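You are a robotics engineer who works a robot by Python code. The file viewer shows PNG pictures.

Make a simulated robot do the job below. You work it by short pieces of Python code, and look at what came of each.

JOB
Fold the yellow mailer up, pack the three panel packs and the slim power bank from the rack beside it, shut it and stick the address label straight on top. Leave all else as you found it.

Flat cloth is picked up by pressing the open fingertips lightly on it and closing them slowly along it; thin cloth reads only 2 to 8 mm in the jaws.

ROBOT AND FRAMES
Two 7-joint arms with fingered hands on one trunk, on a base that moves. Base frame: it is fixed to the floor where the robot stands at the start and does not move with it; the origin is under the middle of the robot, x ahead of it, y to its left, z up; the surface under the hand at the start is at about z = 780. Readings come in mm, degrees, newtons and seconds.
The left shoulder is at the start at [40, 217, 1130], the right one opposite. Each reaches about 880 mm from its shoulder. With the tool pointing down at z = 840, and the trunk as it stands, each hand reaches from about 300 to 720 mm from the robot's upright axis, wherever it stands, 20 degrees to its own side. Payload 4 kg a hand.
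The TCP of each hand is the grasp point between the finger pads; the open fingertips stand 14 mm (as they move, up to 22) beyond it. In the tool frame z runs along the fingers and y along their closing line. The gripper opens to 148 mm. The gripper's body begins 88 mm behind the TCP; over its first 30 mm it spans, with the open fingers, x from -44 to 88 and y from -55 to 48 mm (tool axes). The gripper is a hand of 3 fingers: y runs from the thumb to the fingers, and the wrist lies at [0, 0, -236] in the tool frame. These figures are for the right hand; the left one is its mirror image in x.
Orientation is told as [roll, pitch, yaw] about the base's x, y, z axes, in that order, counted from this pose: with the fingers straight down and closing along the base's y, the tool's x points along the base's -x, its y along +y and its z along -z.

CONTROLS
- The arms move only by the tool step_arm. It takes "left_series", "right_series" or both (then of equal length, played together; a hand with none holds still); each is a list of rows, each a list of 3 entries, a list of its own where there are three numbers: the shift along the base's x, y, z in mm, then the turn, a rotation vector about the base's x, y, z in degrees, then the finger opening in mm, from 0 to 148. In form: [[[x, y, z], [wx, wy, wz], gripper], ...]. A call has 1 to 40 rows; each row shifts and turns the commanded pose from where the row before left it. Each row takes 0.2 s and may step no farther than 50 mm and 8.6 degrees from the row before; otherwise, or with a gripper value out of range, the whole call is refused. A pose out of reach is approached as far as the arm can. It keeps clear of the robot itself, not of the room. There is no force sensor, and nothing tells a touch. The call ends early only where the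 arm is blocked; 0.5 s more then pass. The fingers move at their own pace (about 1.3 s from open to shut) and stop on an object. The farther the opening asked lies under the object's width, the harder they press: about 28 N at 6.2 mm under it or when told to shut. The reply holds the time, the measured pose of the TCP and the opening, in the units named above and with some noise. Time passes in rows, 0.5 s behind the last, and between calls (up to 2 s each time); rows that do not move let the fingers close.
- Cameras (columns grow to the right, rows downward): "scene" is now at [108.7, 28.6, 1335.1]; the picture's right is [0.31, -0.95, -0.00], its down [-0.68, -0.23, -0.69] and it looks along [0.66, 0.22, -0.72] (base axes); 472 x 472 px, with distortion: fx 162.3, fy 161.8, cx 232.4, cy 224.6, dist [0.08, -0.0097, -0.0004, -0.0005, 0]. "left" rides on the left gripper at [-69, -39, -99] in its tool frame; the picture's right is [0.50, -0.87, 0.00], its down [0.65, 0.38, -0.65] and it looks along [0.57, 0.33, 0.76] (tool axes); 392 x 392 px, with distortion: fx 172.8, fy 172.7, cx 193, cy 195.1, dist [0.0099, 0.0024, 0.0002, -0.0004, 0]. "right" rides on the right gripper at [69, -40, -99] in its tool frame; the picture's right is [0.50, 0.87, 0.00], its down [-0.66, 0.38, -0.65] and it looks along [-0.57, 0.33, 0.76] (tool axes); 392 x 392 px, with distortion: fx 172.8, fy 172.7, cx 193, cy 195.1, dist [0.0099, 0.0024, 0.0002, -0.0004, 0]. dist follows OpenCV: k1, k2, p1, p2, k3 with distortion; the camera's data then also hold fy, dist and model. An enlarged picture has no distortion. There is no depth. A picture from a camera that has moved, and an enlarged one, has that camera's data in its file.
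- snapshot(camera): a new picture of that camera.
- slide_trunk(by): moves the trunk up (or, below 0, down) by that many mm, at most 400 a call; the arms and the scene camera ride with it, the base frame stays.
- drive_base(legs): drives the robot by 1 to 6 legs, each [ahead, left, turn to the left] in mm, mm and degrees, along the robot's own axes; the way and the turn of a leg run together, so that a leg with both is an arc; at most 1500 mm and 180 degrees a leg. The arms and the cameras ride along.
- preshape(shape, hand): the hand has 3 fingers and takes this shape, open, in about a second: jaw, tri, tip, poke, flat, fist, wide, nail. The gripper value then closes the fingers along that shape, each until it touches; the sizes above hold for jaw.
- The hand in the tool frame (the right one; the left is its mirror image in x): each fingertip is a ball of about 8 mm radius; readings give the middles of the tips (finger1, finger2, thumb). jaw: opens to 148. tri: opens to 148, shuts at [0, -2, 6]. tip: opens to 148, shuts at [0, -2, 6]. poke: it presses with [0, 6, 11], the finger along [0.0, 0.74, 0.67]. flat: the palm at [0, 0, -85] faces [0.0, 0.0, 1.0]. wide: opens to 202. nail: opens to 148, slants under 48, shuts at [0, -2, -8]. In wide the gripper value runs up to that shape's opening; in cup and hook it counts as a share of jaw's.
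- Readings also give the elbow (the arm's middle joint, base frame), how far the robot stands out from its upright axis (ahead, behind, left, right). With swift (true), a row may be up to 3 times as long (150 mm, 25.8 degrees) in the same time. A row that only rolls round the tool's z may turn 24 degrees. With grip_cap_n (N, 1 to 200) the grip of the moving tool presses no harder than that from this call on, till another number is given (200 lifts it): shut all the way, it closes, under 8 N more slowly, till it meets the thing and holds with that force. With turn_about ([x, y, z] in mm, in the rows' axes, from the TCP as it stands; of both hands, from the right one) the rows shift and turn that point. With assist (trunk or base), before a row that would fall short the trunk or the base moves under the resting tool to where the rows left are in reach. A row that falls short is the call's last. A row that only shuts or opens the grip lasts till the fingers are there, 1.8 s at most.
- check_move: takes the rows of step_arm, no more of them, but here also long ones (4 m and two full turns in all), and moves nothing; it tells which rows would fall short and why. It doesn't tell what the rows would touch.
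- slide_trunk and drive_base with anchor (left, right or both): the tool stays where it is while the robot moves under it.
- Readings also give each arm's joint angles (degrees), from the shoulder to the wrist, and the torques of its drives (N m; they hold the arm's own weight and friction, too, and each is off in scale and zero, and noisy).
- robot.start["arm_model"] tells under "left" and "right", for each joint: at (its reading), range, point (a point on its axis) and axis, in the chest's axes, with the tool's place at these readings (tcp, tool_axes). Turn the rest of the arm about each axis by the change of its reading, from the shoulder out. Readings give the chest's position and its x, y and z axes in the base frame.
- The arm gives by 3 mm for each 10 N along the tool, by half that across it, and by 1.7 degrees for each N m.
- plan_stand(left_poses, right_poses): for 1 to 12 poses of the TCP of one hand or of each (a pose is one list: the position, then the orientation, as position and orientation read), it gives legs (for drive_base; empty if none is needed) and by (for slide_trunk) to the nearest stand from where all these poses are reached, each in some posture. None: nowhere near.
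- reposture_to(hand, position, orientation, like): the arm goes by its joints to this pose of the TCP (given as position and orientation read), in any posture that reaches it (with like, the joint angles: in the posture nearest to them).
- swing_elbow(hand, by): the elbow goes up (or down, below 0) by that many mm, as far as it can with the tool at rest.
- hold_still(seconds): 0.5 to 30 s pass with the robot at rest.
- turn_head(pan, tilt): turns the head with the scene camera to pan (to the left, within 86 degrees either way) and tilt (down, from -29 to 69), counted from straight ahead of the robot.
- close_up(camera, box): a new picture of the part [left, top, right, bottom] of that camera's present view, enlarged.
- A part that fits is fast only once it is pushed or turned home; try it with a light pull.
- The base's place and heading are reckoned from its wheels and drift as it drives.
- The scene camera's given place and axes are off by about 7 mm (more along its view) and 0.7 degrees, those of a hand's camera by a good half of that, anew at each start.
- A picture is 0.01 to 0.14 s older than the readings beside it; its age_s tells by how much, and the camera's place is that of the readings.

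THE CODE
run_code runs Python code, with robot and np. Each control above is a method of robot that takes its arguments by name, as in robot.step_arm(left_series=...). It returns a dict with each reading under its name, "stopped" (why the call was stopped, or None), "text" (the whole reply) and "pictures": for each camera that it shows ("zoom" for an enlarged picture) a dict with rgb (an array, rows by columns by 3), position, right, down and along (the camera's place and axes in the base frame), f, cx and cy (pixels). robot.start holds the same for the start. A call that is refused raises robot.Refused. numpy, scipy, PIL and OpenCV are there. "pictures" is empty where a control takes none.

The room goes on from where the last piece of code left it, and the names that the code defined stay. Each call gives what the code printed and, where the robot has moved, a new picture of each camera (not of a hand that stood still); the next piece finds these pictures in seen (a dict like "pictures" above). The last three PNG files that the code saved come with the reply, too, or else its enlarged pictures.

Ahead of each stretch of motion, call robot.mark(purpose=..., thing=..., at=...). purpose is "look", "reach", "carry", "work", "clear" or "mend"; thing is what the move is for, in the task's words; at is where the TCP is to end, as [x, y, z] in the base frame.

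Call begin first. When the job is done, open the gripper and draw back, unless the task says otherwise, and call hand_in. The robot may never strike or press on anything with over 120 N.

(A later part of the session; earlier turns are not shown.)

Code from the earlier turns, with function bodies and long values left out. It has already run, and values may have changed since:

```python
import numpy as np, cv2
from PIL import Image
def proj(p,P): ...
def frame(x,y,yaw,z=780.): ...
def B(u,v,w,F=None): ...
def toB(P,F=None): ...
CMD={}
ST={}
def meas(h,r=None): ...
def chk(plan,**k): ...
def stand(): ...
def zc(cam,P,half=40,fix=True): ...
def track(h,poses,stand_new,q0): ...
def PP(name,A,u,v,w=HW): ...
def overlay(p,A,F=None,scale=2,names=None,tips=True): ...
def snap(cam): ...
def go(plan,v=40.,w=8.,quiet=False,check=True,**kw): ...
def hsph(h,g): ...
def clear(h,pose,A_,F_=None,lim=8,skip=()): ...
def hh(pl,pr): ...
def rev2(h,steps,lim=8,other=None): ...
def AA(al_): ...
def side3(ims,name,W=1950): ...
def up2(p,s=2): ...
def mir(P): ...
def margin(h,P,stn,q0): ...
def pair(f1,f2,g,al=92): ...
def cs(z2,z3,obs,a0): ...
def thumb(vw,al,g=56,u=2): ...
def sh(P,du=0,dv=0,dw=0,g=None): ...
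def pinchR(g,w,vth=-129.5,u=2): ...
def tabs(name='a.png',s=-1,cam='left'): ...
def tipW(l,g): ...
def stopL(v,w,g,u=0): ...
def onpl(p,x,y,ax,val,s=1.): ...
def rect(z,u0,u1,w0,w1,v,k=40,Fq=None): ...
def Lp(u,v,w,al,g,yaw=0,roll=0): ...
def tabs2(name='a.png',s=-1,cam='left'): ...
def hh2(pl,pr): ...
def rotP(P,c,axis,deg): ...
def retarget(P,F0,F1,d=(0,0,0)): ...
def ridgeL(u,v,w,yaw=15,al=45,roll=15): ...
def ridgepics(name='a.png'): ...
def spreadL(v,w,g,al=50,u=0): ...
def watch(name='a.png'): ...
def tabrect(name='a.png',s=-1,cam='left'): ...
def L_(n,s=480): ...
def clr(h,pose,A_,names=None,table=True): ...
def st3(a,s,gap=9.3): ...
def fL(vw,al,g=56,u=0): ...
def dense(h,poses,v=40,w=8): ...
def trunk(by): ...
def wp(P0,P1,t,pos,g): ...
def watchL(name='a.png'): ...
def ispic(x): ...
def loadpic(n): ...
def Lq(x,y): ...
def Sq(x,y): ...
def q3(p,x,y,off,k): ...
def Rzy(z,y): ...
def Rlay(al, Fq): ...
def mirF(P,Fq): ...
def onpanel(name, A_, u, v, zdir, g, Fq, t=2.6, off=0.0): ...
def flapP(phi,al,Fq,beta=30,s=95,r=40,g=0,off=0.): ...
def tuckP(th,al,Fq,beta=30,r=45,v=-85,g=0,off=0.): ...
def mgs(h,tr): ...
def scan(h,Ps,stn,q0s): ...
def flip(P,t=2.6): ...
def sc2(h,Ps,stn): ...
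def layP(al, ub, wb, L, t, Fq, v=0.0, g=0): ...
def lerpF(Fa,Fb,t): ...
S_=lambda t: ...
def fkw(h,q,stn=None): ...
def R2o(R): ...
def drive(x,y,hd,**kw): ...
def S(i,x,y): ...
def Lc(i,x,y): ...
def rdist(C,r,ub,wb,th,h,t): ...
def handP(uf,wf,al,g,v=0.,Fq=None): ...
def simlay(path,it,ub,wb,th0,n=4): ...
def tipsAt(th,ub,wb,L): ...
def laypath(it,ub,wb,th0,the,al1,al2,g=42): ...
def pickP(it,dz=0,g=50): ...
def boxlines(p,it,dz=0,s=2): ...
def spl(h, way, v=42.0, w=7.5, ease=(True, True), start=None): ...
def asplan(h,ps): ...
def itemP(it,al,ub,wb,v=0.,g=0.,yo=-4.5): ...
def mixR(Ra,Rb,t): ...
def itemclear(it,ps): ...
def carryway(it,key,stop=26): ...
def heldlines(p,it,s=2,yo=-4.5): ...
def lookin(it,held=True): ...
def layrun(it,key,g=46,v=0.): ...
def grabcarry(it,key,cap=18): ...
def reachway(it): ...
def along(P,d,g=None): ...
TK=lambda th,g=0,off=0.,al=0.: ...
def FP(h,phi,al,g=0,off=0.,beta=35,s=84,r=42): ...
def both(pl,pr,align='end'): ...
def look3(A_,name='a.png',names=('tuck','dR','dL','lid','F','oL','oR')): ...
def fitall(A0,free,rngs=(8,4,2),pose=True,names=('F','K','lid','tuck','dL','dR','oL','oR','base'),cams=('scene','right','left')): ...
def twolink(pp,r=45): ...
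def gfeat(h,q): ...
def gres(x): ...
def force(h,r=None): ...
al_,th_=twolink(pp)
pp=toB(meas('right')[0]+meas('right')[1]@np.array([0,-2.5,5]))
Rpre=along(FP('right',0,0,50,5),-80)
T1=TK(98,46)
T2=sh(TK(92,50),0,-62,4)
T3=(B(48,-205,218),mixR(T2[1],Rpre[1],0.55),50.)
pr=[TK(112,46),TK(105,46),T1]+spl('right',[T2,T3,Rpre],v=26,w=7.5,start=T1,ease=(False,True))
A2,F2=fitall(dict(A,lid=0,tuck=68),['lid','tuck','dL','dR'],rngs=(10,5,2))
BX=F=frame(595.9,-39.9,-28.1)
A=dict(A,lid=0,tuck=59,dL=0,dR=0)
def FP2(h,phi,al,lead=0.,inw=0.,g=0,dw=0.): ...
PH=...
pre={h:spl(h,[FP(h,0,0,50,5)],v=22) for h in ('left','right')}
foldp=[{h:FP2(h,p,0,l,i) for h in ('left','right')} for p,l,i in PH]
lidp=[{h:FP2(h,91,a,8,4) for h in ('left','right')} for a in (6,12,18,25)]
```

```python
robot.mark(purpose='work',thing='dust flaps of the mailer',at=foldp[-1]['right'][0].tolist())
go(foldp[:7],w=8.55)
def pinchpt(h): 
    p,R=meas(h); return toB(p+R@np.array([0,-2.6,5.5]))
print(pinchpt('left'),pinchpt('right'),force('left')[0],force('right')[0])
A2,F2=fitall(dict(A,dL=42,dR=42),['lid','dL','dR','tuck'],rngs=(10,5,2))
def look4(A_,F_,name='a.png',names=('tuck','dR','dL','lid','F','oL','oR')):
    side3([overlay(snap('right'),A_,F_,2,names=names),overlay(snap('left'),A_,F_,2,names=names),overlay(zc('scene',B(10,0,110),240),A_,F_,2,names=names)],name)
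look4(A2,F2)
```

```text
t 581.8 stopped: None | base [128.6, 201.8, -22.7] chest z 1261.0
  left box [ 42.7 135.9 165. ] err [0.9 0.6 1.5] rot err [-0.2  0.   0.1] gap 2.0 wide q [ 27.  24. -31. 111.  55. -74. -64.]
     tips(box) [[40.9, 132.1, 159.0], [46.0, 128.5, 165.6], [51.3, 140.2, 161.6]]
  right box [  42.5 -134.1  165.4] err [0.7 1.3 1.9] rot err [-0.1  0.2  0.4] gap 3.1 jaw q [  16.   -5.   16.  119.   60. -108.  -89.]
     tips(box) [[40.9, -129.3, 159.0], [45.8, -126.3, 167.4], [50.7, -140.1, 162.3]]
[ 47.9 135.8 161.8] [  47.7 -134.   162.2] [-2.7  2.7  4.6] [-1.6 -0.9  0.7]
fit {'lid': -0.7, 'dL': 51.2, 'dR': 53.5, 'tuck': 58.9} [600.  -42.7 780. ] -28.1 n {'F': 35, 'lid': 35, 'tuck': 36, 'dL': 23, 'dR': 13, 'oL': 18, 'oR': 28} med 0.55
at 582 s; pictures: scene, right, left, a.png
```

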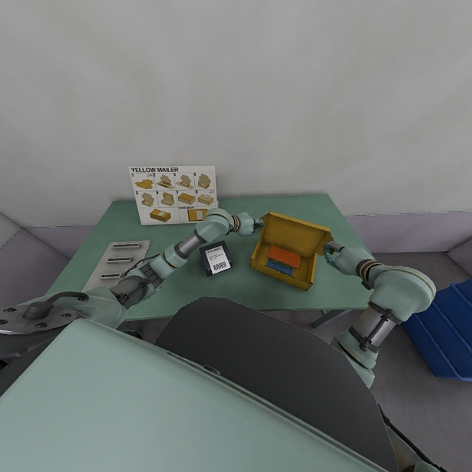

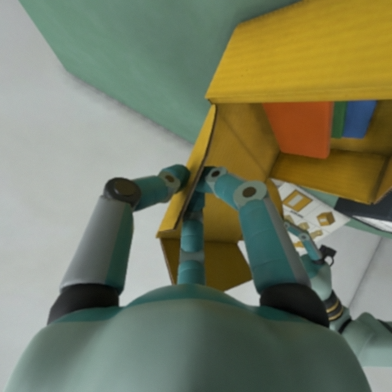

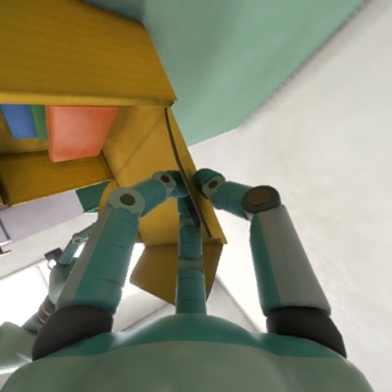

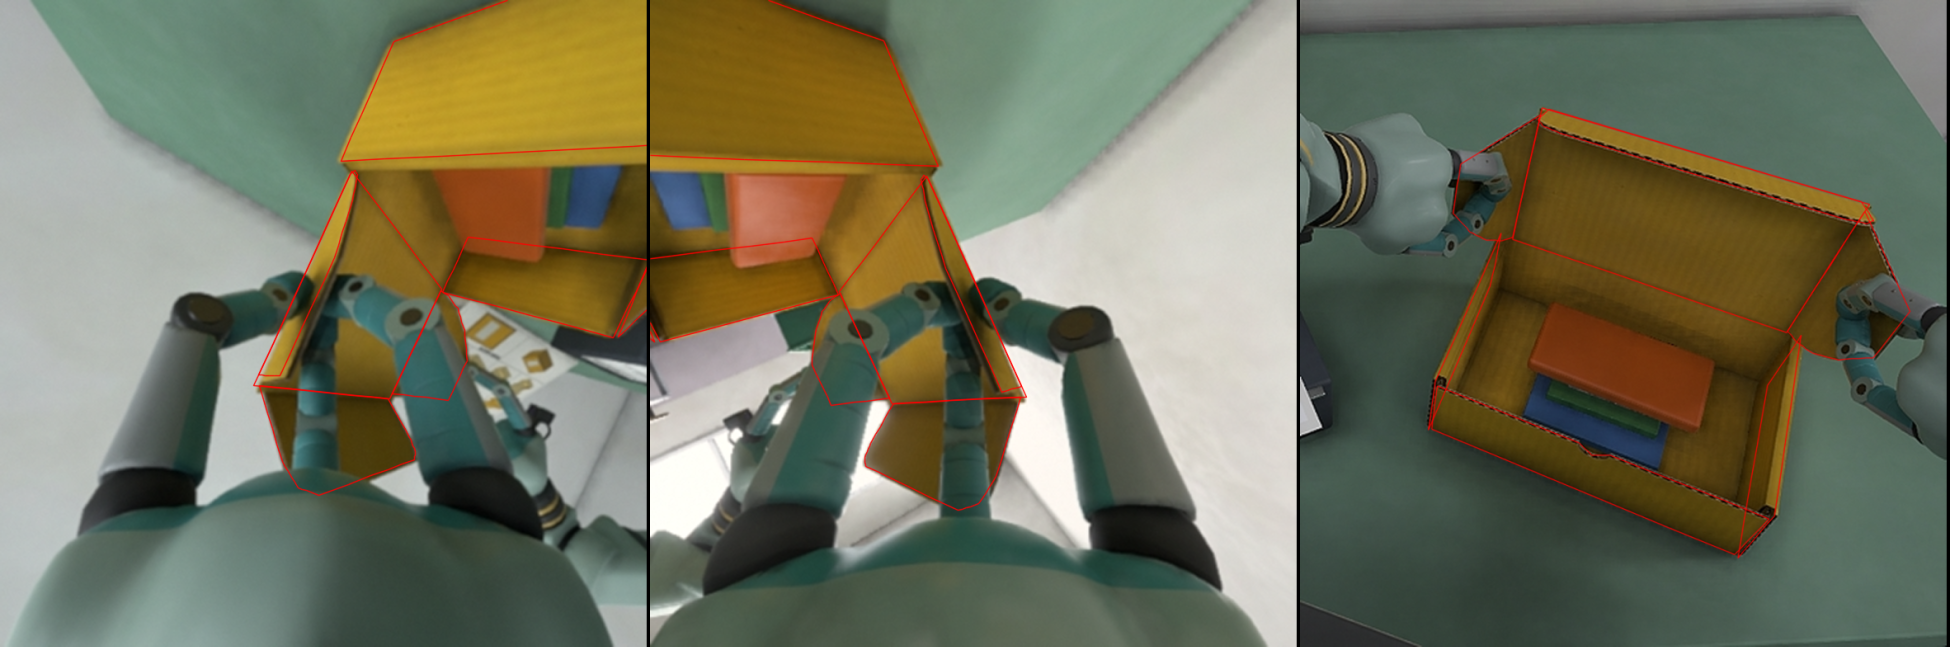

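```python
BX=F=F2; A=dict(A,lid=0,dL=52,dR=53)
foldp=[{h:FP2(h,p,0,6,0.5,dw=-0.8) for h in ('left','right')} for p in (59,66,73,80,87,92)]
go(foldp,w=8.55)
print(pinchpt('left'),pinchpt('right'),force('left')[0],force('right')[0],ST['left_elbow'],ST['right_elbow'])
A2,F2=fitall(dict(A,dL=92,dR=92),['lid','dL','dR','tuck'],rngs=(8,4,2)); look4(A2,F2)
```

```text
t 584.6 stopped: None | base [128.6, 201.8, -22.7] chest z 1259.8
  left box [ 30.8 105.5 164.4] err [0.5 0.9 1.7] rot err [ 0.1  0.  -0.1] gap 1.9 wide q [  19.   -3.  -32.  112.    8. -100.  -30.]
     tips(box) [[31.8, 101.4, 158.4], [38.1, 101.8, 165.0], [34.9, 114.2, 161.0]]
  right box [  31.2 -104.6  164. ] err [ 0.8 -0.   1.3] rot err [0.2 0.3 0.4] gap 3.1 jaw q [  14.   -0.  -21.  120.    9. -103.  -31.]
     tips(box) [[32.9, -99.9, 157.6], [38.7, -100.7, 166.0], [33.8, -114.4, 160.8]]
[ 34.9 108.7 161.3] [  35.3 -107.8  160.8] [-1.6  0.4  1.7] [-0.3 -0.5  0.8] [369.7, 302.9, 926.2] [196.6, -41.2, 912.3]
fit {'lid': -1.6, 'dL': 92.9, 'dR': 93.4, 'tuck': 59.0} [600.3 -42.3 780. ] -28.1 n {'F': 14, 'K': 2, 'lid': 32, 'tuck': 22, 'dL': 14, 'dR': 14, 'oL': 5, 'oR': 3} med 0.2
at 585 s; pictures: scene, right, left, a.png
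```

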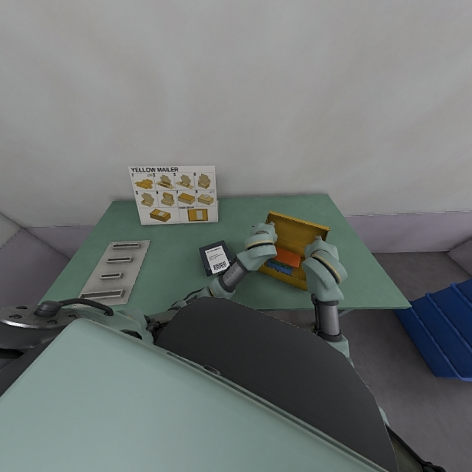

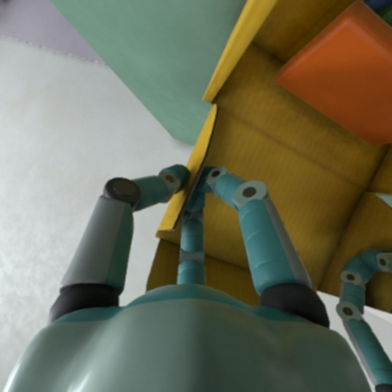

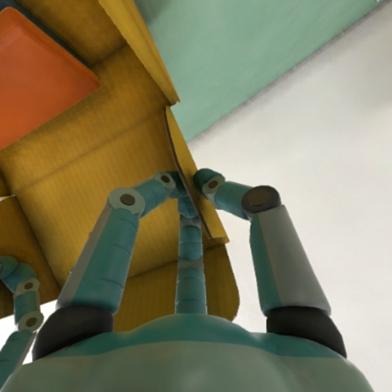

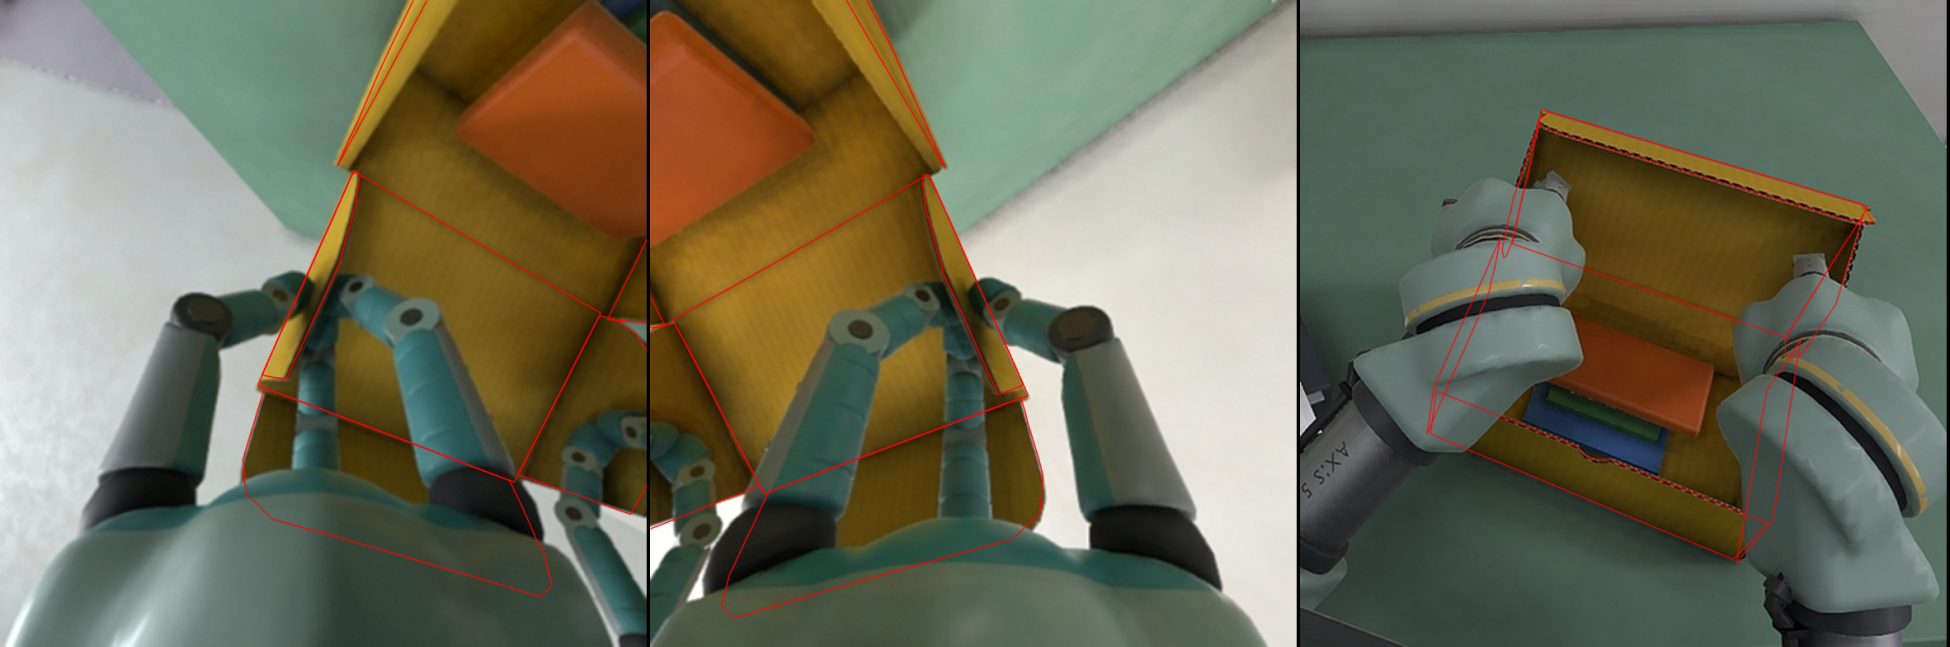

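```python
BX=F=F2; A=dict(A,lid=0,dL=92,dR=92)
def FP3(h,al,dw=0.,k=0.72):
    P=FP2(h,91.5,al,6,0.3,dw=dw); Q=FP2(h,91.5,al*k,6,0.3); o=np.array([0,3.1,-6.]); return (P[0]-P[1]@o+Q[1]@o,Q[1],0.)
lidp=[{h:FP3(h,a,-3.) for h in ('left','right')} for a in (2,6,11,16,21,26,30,32)]
def dispclear(h,P):
    nm,C,r=hsph(h,P[2]); W=P[0]+C@P[1].T; Fd=frame(590,238,20); Q=toB(W,Fd)
    d=np.linalg.norm(np.maximum(np.abs(Q-[0,0,38])-[65,60,38],0),axis=1)-r; i=d.argmin(); return nm[i],int(d[i])
E=lidp[-1]; Ae=dict(A,lid=32)
print(clear('left',E['left'],Ae,BX,25,skip=('dL',)),'| open',clear('left',(E['left'][0],E['left'][1],36.),Ae,BX,20),dispclear('left',E['left']))
chk(lidp+[{h:along(E[h],-40,36) for h in E}],w=8.55)
for h in E:
    tr=track(h,[s[h][:2] for s in lidp],stand(),ST[h+'_joint angles']); print(h,np.round(tr[-1][1]),np.round(fkw(h,tr[-1][1])[2][3:]).tolist())
```

```text
f2.p/F:16 f1.p/tuck:17 f1.m/tuck:20 palm/tuck:23 f2.m/F:24 | open f1.tip/dL:5 f1.d/dL:7 f2.tip/dL:8 f2.d/dL:10 f2.p/F:12 f1.m/tuck:12 f1.p/tuck:13 ('cam', 2)
9 rows: every row is in reach
left fingertips at the last pose, as now bent (base frame): [[608.0, 63.0, 907.0], [610.0, 62.0, 916.0], [615.0, 74.0, 911.0]]
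right fingertips at the last pose, as now bent (base frame): [[517.0, -108.0, 908.0], [519.0, -109.0, 918.0], [510.0, -119.0, 913.0]]
left [ 12.  13. -51. 107. -29. -72.  -2.] [[358.0, 407.0, 911.0], [387.0, 318.0, 906.0], [428.0, 140.0, 953.0], [478.0, 120.0, 941.0]]
right [  4.  16. -41. 114. -32. -74.  -1.] [[96.0, -100.0, 906.0], [185.0, -71.0, 902.0], [353.0, -1.0, 953.0], [397.0, -31.0, 941.0]]
at 585 s; pictures: scene
```

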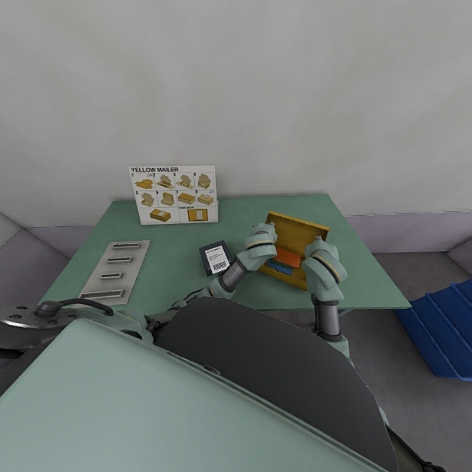

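```python
Fd=frame(563,231,20)   # middle of the dispenser's near face
def dispclear(h,P):
    nm,C,r=hsph(h,P[2]); W=P[0]+C@P[1].T; Q=toB(W,Fd)
    d=np.linalg.norm(np.maximum(np.abs(Q-[54,0,37])-[54,58,37],0),axis=1)-r; e=np.linalg.norm(np.maximum(np.abs(Q-[29,0,75])-[57,38,1],0),axis=1)-r
    return nm[d.argmin()],int(d.min()),nm[e.argmin()],int(e.min())
for al,k in ((32,.72),(32,.5),(28,.5),(28,.35),(25,.4)):
    P=FP3('left',al,-3,k); print(al,k,np.round(P[0]+P[1]@np.array([-73,-42,-110.])),dispclear('left',P),clear('left',P,dict(A,lid=al),BX,25,skip=('dL',)),'| open',clear('left',(P[0],P[1],34.),dict(A,lid=al),BX,20,skip=('dL',)))
zd=zc('scene',np.array([580,220,850.]),150); img=up2(zd)
for Q in ([[0,-58,74],[0,58,74],[108,58,74],[108,-58,74],[0,-58,74],[0,-58,0]],[[-28,-38,75],[-28,38,75],[86,38,75],[86,-38,75],[-28,-38,75]]):
    uv,_=proj(zd,np.array([B(*q,Fd) for q in Q])); cv2.polylines(img,[np.round(uv*2).astype(np.int32)],False,(255,0,0),1,cv2.LINE_AA)
Image.fromarray(img).save('a.png')
```

```text
32 0.72 [542. 136. 853.] ('cam', 35, 'cam', 28) f2.p/F:16 f1.p/tuck:17 f1.m/tuck:20 palm/tuck:23 f2.m/F:24 | open f2.p/F:12 f1.m/tuck:13 f1.p/tuck:13 f1.d/lid:17 f1.tip/lid:17 f2.m/F:19 f1.m/lid:20
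32 0.5 [537. 138. 870.] ('cam', 39, 'cam', 28) f1.p/tuck:7 palm/tuck:10 f1.m/tuck:17 f2.p/F:23 f1.d/lid:23 f1.m/lid:23 | open f1.p/tuck:7 f1.m/tuck:10 palm/tuck:10 f1.d/lid:13 f1.m/lid:15 f1.tip/lid:16 f2.p/F:17
28 0.5 [540. 137. 880.] ('cam', 42, 'cam', 33) f1.p/tuck:10 palm/tuck:13 f1.m/tuck:18 f1.d/lid:23 f1.m/lid:24 | open f1.p/tuck:9 f1.m/tuck:10 palm/tuck:13 f1.d/lid:14 f1.tip/lid:16 f1.m/lid:16
28 0.35 [538. 138. 890.] ('cam', 47, 'cam', 38) f1.p/tuck:4 palm/tuck:5 f1.m/tuck:16 f1.d/lid:22 f1.m/lid:22 | open f1.p/tuck:4 palm/tuck:5 f1.m/tuck:9 f1.d/lid:12 f1.m/lid:13 f1.tip/lid:15
25 0.4 [541. 136. 894.] ('cam', 48, 'cam', 40) f1.p/tuck:9 palm/tuck:11 f1.m/tuck:17 f1.d/lid:23 f1.m/lid:23 | open f1.p/tuck:8 f1.m/tuck:10 palm/tuck:11 f1.d/lid:14 f1.m/lid:15 f1.tip/lid:16
at 585 s; pictures: a.png
```

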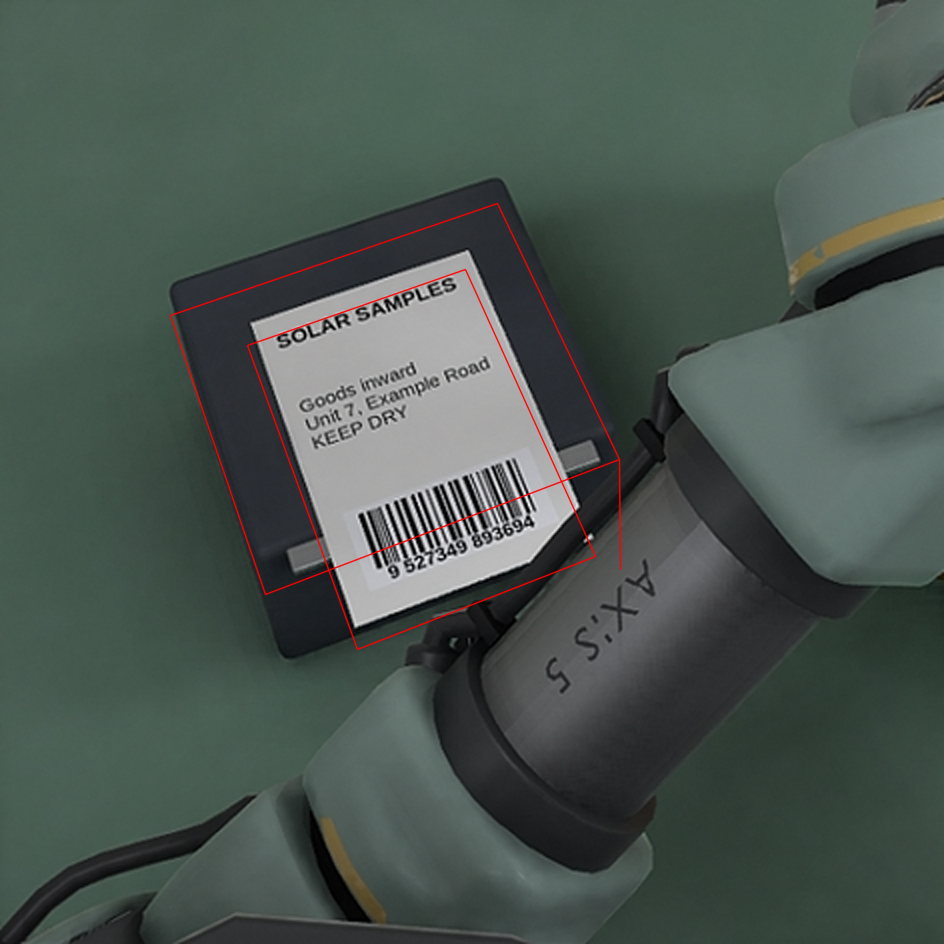

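```python
Fd=frame(571,232,20)
lidp=[{h:FP3(h,a,-3.,0.66) for h in ('left','right')} for a in (2,6,11,16,21,26,30,32)]
robot.mark(purpose='work',thing='lid of the mailer',at=lidp[-1]['right'][0].tolist())
go(lidp,w=8.55)
print(pinchpt('left'),pinchpt('right'),force('left')[0],force('right')[0],ST['left_elbow'],ST['right_elbow'])
A2,F2=fitall(dict(A,lid=31),['lid','dL','dR','tuck'],rngs=(8,4,2)); look4(A2,F2)
```

```text
t 586.8 stopped: None | base [128.5, 201.8, -22.7] chest z 1259.6
  left box [ -9.1 105.2 129. ] err [-0.4  0.1  5.3] rot err [-0.1 -0.4 -0.1] gap 1.9 wide q [  8.   9. -44. 109. -28. -68. -11.]
     tips(box) [[-6.0, 101.1, 123.8], [-2.9, 101.6, 132.6], [-4.0, 113.9, 127.3]]
  right box [ -10.3 -105.5  128.9] err [-1.5 -0.4  5.2] rot err [ 0.2 -0.5  0.2] gap 3.1 jaw q [  0.  11. -34. 116. -31. -69. -11.]
     tips(box) [[-6.3, -100.8, 123.6], [-3.1, -102.2, 132.4], [-6.6, -115.4, 127.0]]
[ -4.1 108.4 127.6] [  -5.2 -108.7  127.5] [-0.3  1.  -4.7] [-0.4  0.3 -4.8] [331.5, 393.4, 905.2] [88.5, -67.9, 902.1]
fit {'lid': 30.4, 'dL': 91.3, 'dR': 93.9, 'tuck': 57.3} [599.5 -42.5 780. ] -27.8 n {'F': 23, 'lid': 28, 'tuck': 37, 'dL': 19, 'dR': 18, 'oL': 11, 'oR': 14, 'base': 2} med 0.52
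at 587 s; pictures: scene, right, left, a.png
```

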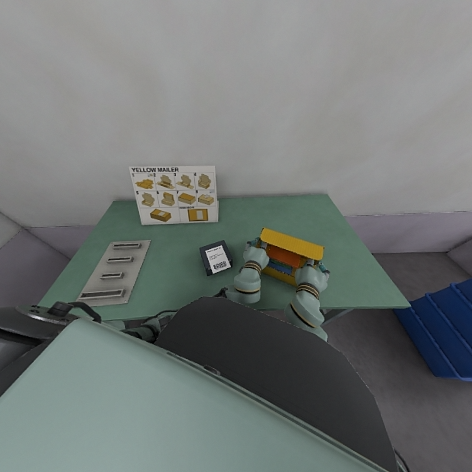

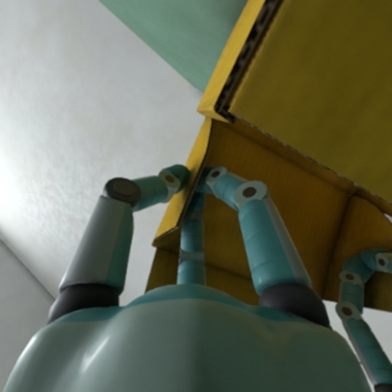

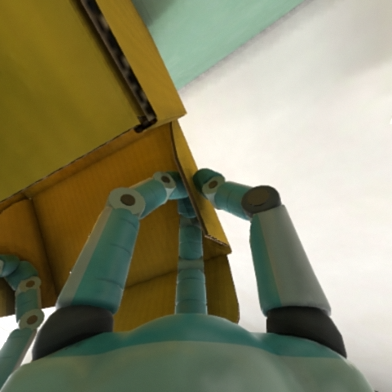

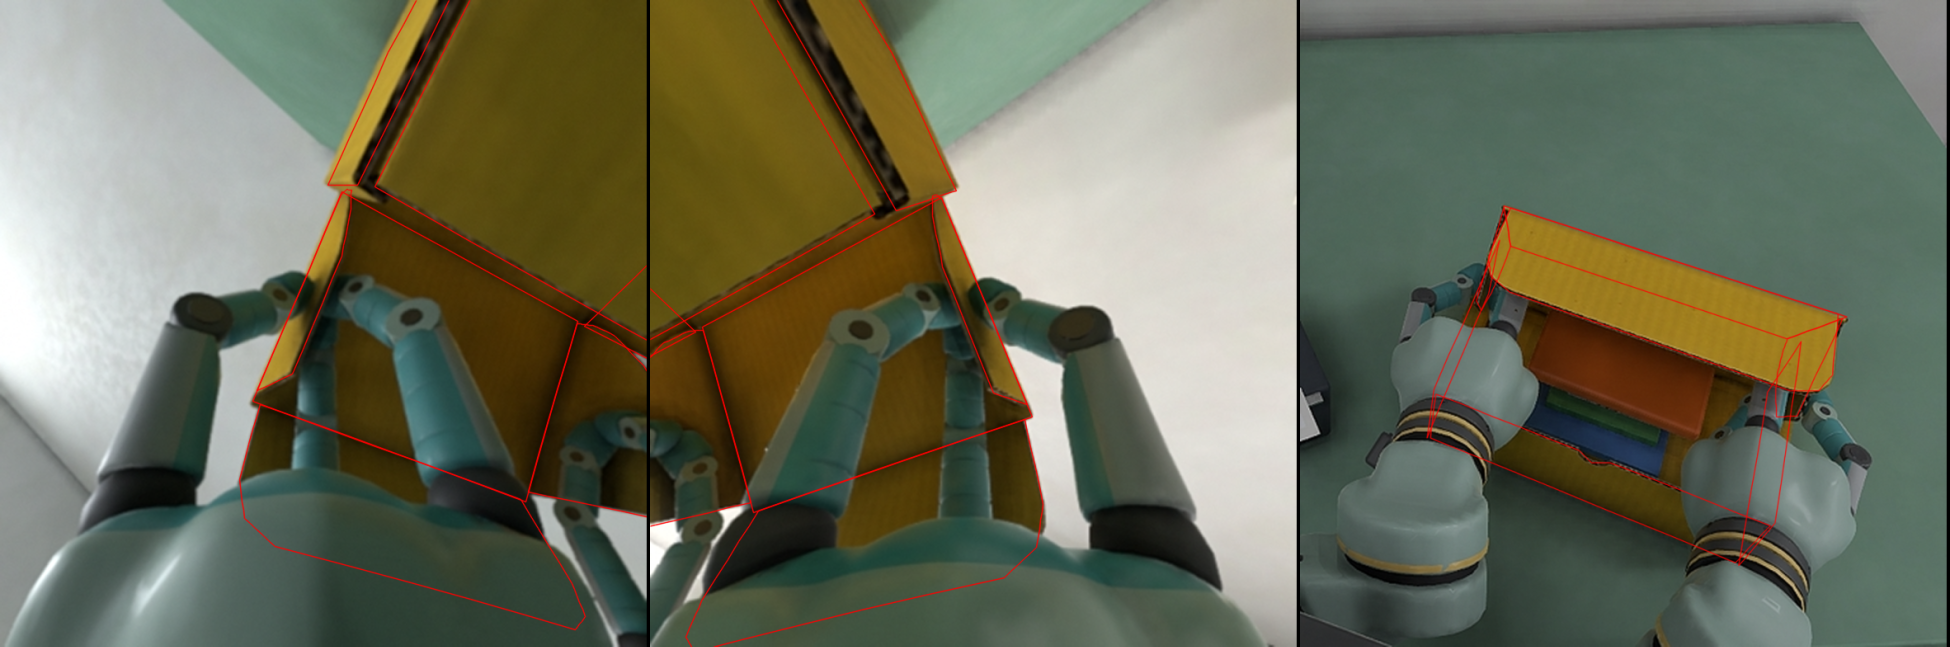

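```python
BX=F=F2; A=dict(A,lid=30.4,tuck=57.3,dL=90,dR=90,F=86.5)
def fingc(al,th,r):
    a,t=np.radians([al,al+th]); C=np.array([76.8-149.7*np.sin(a),76.1+149.7*np.cos(a)])
    return C+r*np.array([-np.sin(t),np.cos(t)])+9.3*np.array([np.cos(t),np.sin(t)])
def Vp(al,th,r,g=60,pitch=None,v=0.,quiet=True):
    Fc=fingc(al,th,r); a=np.radians(al); e=np.array([-np.sin(a),np.cos(a)]); n=np.array([np.cos(a),np.sin(a)]); D=1.5*(g/2+8)
    dy=9.3-(Fc-[76.8,76.1])@n; Tc=Fc+n*dy-e*np.sqrt(max(D*D-dy*dy,0)); d=Tc-Fc; p=np.degrees(np.arctan2(d[0],d[1]))
    if not quiet: print(al,th,'fingers',np.round(Fc),'thumb',np.round(Tc),'s',round((Tc-[76.8,76.1])@e),'pitch',round(p),'tip',np.round(PP('tuck',dict(A,K=90,lid=al,tuck=th),372,0)[[0,2]]))
    return handP(Fc[0],Fc[1],p if pitch is None else min(p,pitch),g,v)
VS=[(30.4,57.3,34),(33,68,35),(37,79,36),(43,89,37),(50,98,38),(56,105,38),(60,107,38),(64,107,37),(68,106,36),(72,104,34)]
for s_ in VS: Vp(*s_,quiet=False)
Vs=[Vp(*s_,pitch=86) for s_ in VS]
E0=tuple(CMD['right']); Ro=sh((E0[0],E0[1],36.),0,-1,5); Rw1=along(Ro,-44,36)
Vpre=sh(Vs[0],0,0,14)
way=[Rw1,(B(-52,-178,172),mixR(E0[1],Vpre[1],0.18),44.),(B(-46,-165,255),mixR(E0[1],Vpre[1],0.55),52.),(B(-24,-50,262),mixR(E0[1],Vpre[1],0.95),60.),Vpre]
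pr=spl('right',way,v=30,w=7,start=Ro)
rev2('right',[(P,{}) for P in pr],lim=16)
chk(asplan('right',[Ro]+pr+Vs),w=8.55)
for P,s_ in zip(Vs,VS): print(s_,clear('right',P,dict(A,lid=s_[0],tuck=s_[1]),BX,7))
```

```text
30.4 57.3 fingers [-33. 216.] thumb [ 19. 192.] s 129 pitch 114 tip [-70. 208.]
33 68 fingers [-41. 204.] thumb [ 14. 190.] s 129 pitch 105 tip [-74. 188.]
37 79 fingers [-50. 188.] thumb [  7. 184.] s 128 pitch 94 tip [-77. 165.]
43 89 fingers [-59. 168.] thumb [ -2. 175.] s 126 pitch 83 tip [-78. 138.]
50 98 fingers [-66. 145.] thumb [-12. 162.] s 123 pitch 72 tip [-75. 112.]
56 105 fingers [-68. 127.] thumb [-16. 150.] s 119 pitch 66 tip [-70.  93.]
60 107 fingers [-70. 116.] thumb [-20. 143.] s 117 pitch 62 tip [-69.  82.]
64 107 fingers [-73. 107.] thumb [-23. 135.] s 116 pitch 60 tip [-69.  72.]
68 106 fingers [-75.  97.] thumb [-27. 128.] s 116 pitch 57 tip [-69.  62.]
72 104 fingers [-77.  89.] thumb [-30. 120.] s 115 pitch 57 tip [-71.  52.]
   [-18, -103, 130]  [0, 11, -35, 116, -30, -71, -11] hh 74 {} f2.tip/dR:9 f2.m/tuck:9 th.tip/dR:10 f2.p/tuck:10 f2.d/dR:11 f1.tip/dR:12 th.d/dR:13
   [-38, -99, 134]  [-2, 11, -37, 119, -31, -74, -10] hh 73 {} f2.m/tuck:6 th.tip/dR:6 f2.p/tuck:7 th.d/dR:10 f2.tip/dR:12 f1.m/F:13 f2.d/dR:14
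   [-57, -112, 145]  [-4, 14, -37, 125, -28, -76, -12] hh 94 {} f2.m/tuck:2 f2.tip/dR:9 f2.p/tuck:9 f2.d/dR:14
   [-57, -139, 153]  [-3, 21, -35, 131, -17, -78, -18] hh 135 {} f2.m/tuck:6 f2.d/tuck:13
   [-54, -164, 162]  [-2, 28, -32, 135, -4, -81, -23] hh 175 {} 
   [-52, -178, 171]  [1, 33, -30, 138, 8, -84, -27] hh 203 {} 
   [-52, -178, 184]  [5, 36, -29, 141, 20, -90, -30] hh 205 {} 
   [-51, -177, 200] NO [10, 39, -29, 142, 33, -97, -32] hh 207 {} 
   [-50, -175, 217] NO [17, 42, -30, 142, 46, -104, -31] hh 209 {} 
   [-49, -173, 232] NO [25, 45, -32, 142, 59, -110, -30] hh 210 {} 
   [-48, -170, 245] NO [34, 48, -37, 142, 70, -112, -30] hh 210 {} 
   [-47, -167, 253]  [43, 51, -42, 140, 79, -112, -31] hh 208 {} 
   [-45, -163, 256]  [51, 52, -48, 137, 85, -111, -35] hh 203 {} 
   [-43, -154, 257]  [58, 51, -55, 134, 91, -110, -38] hh 195 {} 
   [-41, -143, 259]  [65, 49, -61, 130, 97, -110, -41] hh 184 {} 
   [-38, -128, 260]  [72, 46, -68, 125, 102, -110, -45] hh 171 {} 
   [-35, -111, 261]  [78, 42, -74, 120, 107, -110, -49] hh 156 {} 
   [-31, -90, 261]  [83, 38, -79, 115, 112, -110, -53] hh 140 {} 
   [-27, -64, 262]  [87, 32, -83, 108, 117, -110, -58] hh 120 {} 
   [-21, -37, 259]  [89, 26, -87, 101, 120, -110, -62] hh 97 {} 
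   [-18, -18, 248]  [89, 22, -88, 96, 120, -109, -64] hh 77 {} 
   [-15, -6, 241]  [89, 20, -89, 94, 120, -108, -66] hh 64 {} 
   [-14, 0, 237]  [89, 18, -90, 92, 120, -108, -66] hh 57 {} f1.tip/tuck:14 f2.tip/tuck:14
35 rows: right hand would fall short: row 10 (row 10: joint 4 at its end (1 is at the shoulder); short by 10.0 mm and 3.0 degrees; another posture of the arm reaches the last pose; with assist the robot looks for a place from which the rows are in reach)
right fingertips at the last pose, as now bent (base frame): [[540.0, -17.0, 880.0], [545.0, -8.0, 880.0], [552.0, -18.0, 887.0]]
(30.4, 57.3, 34) f1.tip/tuck:0 f2.tip/tuck:0 f1.d/tuck:4 f2.d/tuck:4
(33, 68, 35) f1.tip/tuck:-0 f2.tip/tuck:-0 f1.d/tuck:5 f2.d/tuck:5
(37, 79, 36) f1.tip/tuck:-0 f2.tip/tuck:-0 th.tip/lid:5 f2.d/tuck:5 f1.d/tuck:5
(43, 89, 37) th.tip/lid:-0 f1.tip/tuck:0 f2.tip/tuck:0 f1.d/tuck:5 f2.d/tuck:5 th.d/lid:5
(50, 98, 38) th.tip/lid:-0 f1.tip/tuck:-0 f2.tip/tuck:-0 f2.d/tuck:5 f1.d/tuck:5 th.d/lid:5
(56, 105, 38) th.tip/lid:-0 f1.tip/tuck:0 f2.tip/tuck:0 f2.d/tuck:4 f1.d/tuck:4 th.d/lid:5
(60, 107, 38) f1.tip/tuck:-0 f2.tip/tuck:-0 th.tip/lid:-0 f1.d/tuck:4 f2.d/tuck:4 th.d/lid:5
(64, 107, 37) f1.tip/tuck:-0 f2.tip/tuck:-0 th.tip/lid:-0 f2.d/tuck:4 f1.d/tuck:4 th.d/lid:5
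(68, 106, 36) f1.tip/tuck:-0 f2.tip/tuck:-0 th.tip/lid:0 f2.d/tuck:4 f1.d/tuck:4 th.d/lid:5
(72, 104, 34) th.tip/lid:-0 f1.tip/tuck:-0 f2.tip/tuck:-0 f1.d/tuck:4 f2.d/tuck:4 f2.tip/F:4 f1.tip/F:4
at 587 s; pictures: scene
```

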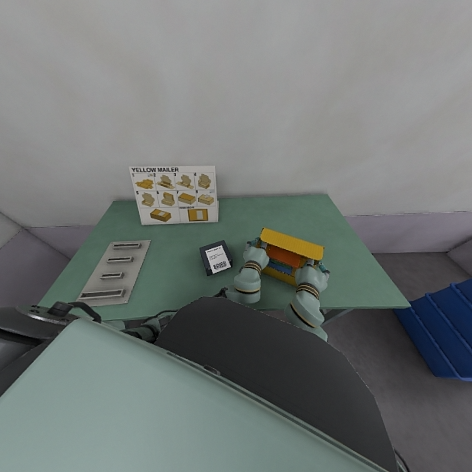

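```python
Rm=Rzy(BX['R']@[0.55,0.55,-0.63],BX['R']@[-0.55,0.55,-0.1])
way=[Rw1,(B(-52,-150,146),mixR(E0[1],Rm,0.06),40.),(B(-28,-195,182),mixR(E0[1],Rm,0.55),46.),(B(-8,-170,252),Rm,52.),(B(-12,-55,262),mixR(Rm,Vpre[1],0.85),60.),Vpre]
pr=spl('right',way,v=32,w=7.5,start=Ro)
rev2('right',[(P,{}) for P in pr],lim=16)
chk(asplan('right',[Ro]+pr+Vs),w=8.55)
```

```text
[-18, -102, 131]  [0, 11, -35, 116, -30, -72, -11] hh 73 {} th.tip/dR:9 f2.m/tuck:9 f2.p/tuck:10 f2.tip/dR:10 f2.d/dR:12 th.d/dR:12 f1.tip/dR:13
   [-39, -98, 136]  [-2, 11, -37, 120, -31, -74, -10] hh 72 {} f2.m/tuck:5 th.tip/dR:5 f2.p/tuck:5 th.d/dR:10 f2.tip/dR:13 f1.m/F:14 f2.d/dR:15
   [-56, -117, 142]  [-4, 15, -37, 125, -29, -75, -11] hh 98 {} f2.m/tuck:4 f2.tip/dR:5 f2.d/dR:10 f2.p/tuck:11
   [-53, -147, 145]  [-4, 21, -34, 128, -23, -74, -12] hh 134 {} f2.m/tuck:14
   [-42, -169, 154]  [-2, 30, -32, 131, -11, -72, -16] hh 177 {} 
   [-35, -182, 161]  [0, 38, -32, 132, 0, -70, -19] hh 211 {} 
   [-31, -190, 169]  [4, 46, -32, 133, 10, -66, -22] hh 226 {} 
   [-28, -195, 179]  [9, 54, -35, 133, 19, -61, -25] hh 234 {} 
   [-27, -194, 193]  [15, 60, -38, 133, 29, -57, -31] hh 235 {} 
   [-22, -188, 215]  [25, 64, -43, 132, 42, -53, -40] hh 234 {} 
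   [-15, -180, 237]  [36, 66, -48, 129, 58, -52, -51] hh 231 {} 
   [-8, -171, 252]  [46, 65, -53, 125, 74, -55, -62] hh 227 {} 
   [-5, -161, 255]  [53, 63, -56, 122, 85, -62, -68] hh 217 {} 
   [-4, -149, 257]  [59, 59, -59, 119, 93, -71, -70] hh 204 {} 
   [-5, -136, 258]  [65, 55, -63, 117, 98, -79, -70] hh 191 {} 
   [-6, -122, 260]  [70, 51, -67, 115, 102, -87, -68] hh 176 {} 
   [-8, -107, 261]  [76, 46, -71, 112, 106, -94, -66] hh 161 {} 
   [-10, -89, 261]  [81, 41, -76, 109, 110, -99, -65] hh 144 {} 
   [-11, -68, 262]  [85, 35, -81, 105, 115, -104, -64] hh 126 {} 
   [-13, -41, 259]  [88, 27, -86, 100, 118, -107, -65] hh 102 {} 
   [-13, -20, 248]  [89, 23, -88, 96, 119, -107, -66] hh 79 {} 
   [-14, -7, 241]  [89, 20, -90, 94, 119, -108, -66] hh 64 {} 
   [-14, 0, 237]  [89, 18, -90, 92, 120, -108, -67] hh 57 {} f1.tip/tuck:14 f2.tip/tuck:14
35 rows: every row is in reach
right fingertips at the last pose, as now bent (base frame): [[540.0, -17.0, 880.0], [545.0, -8.0, 880.0], [552.0, -18.0, 887.0]]
at 587 s; pictures: scene
```

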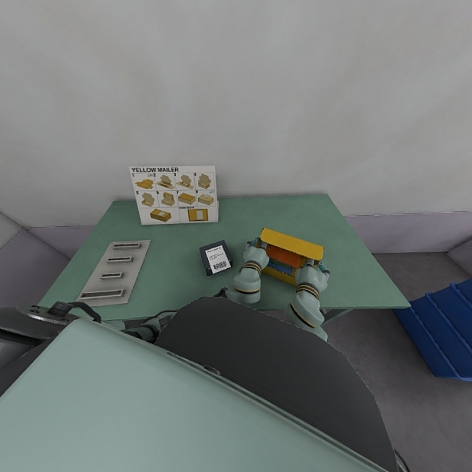

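```python
Ro=sh((E0[0],E0[1],36.),0,-1,2.5); way[0]=along(Ro,-44,36)
pr=spl('right',way,v=32,w=7.5,start=Ro)
robot.mark(purpose='reach',thing='tuck of the mailer',at=Vs[0][0].tolist())
go([{'right':Ro}]+asplan('right',pr))
print(pinchpt('left'),force('left')[0],force('right')[0])
A2,F2=fitall(dict(A,lid=29,dR=88),['lid','dL','dR','tuck'],rngs=(8,4,2)); look4(A2,F2)
```

```text
t 592.2 stopped: None | base [128.6, 201.8, -22.7] chest z 1260.7
  left box [ -7.9 105.7 129. ] err [-0.3 -0.   5.3] rot err [-0.2 -0.3 -0.3] gap 1.9 wide q [  8.   9. -44. 110. -28. -68. -11.]
     tips(box) [[-4.9, 101.5, 123.7], [-1.7, 102.0, 132.5], [-2.8, 114.3, 127.3]]
  right box [-14.   -0.4 239.9] err [-0.  -0.4  2.7] rot err [ 0.2 -0.  -0.2] gap 58.9 jaw q [  85.   19.  -84.   94.  120. -116.  -62.]
     tips(box) [[-32.5, -32.3, 232.5], [-31.6, 31.1, 233.4], [23.2, -0.7, 236.4]]
[ -2.9 108.8 127.6] [ 0.   1.4 -4.8] [0.2 0.9 0.5]
fit {'lid': 30.4, 'dL': 90.6, 'dR': 83.2, 'tuck': 56.4} [599.6 -42.2 780. ] -27.5 n {'F': 25, 'K': 3, 'lid': 23, 'tuck': 57, 'dL': 13, 'dR': 10, 'oL': 10, 'oR': 8, 'base': 2} med 0.46
at 592 s; pictures: scene, right, a.png
```

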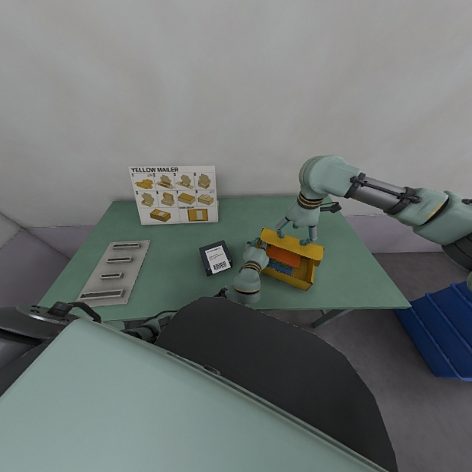

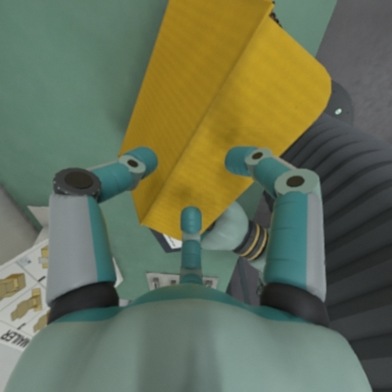

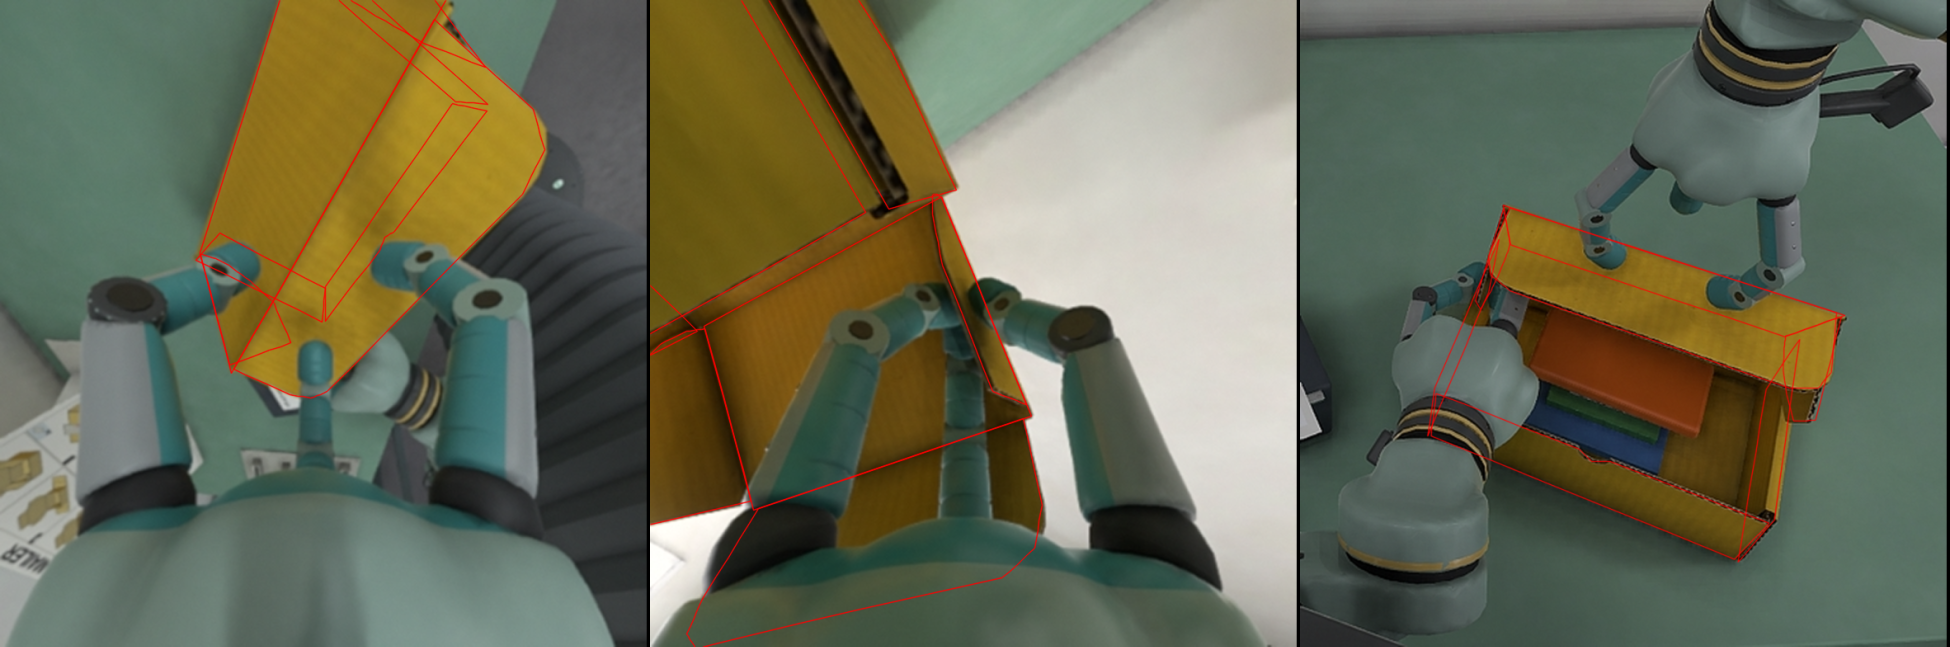

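```python
z1=zc('scene',B(30,-113,90),55); z2=zc('left',B(30,-113,90),60); z3=zc('right',B(30,-113,90),70)
br=lambda im,k=1.6: np.clip(im.astype(float)*k,0,255).astype(np.uint8)
side3([br(up2(z1)),br(up2(z2))],'a.png')
side3([br(overlay(z1,A2,F2,2,names=['dR','iR','sR'])),br(overlay(z2,A2,F2,2,names=['dR','iR','sR']))],'b.png')
```

```text
at 592 s; pictures: a.png, b.png
```

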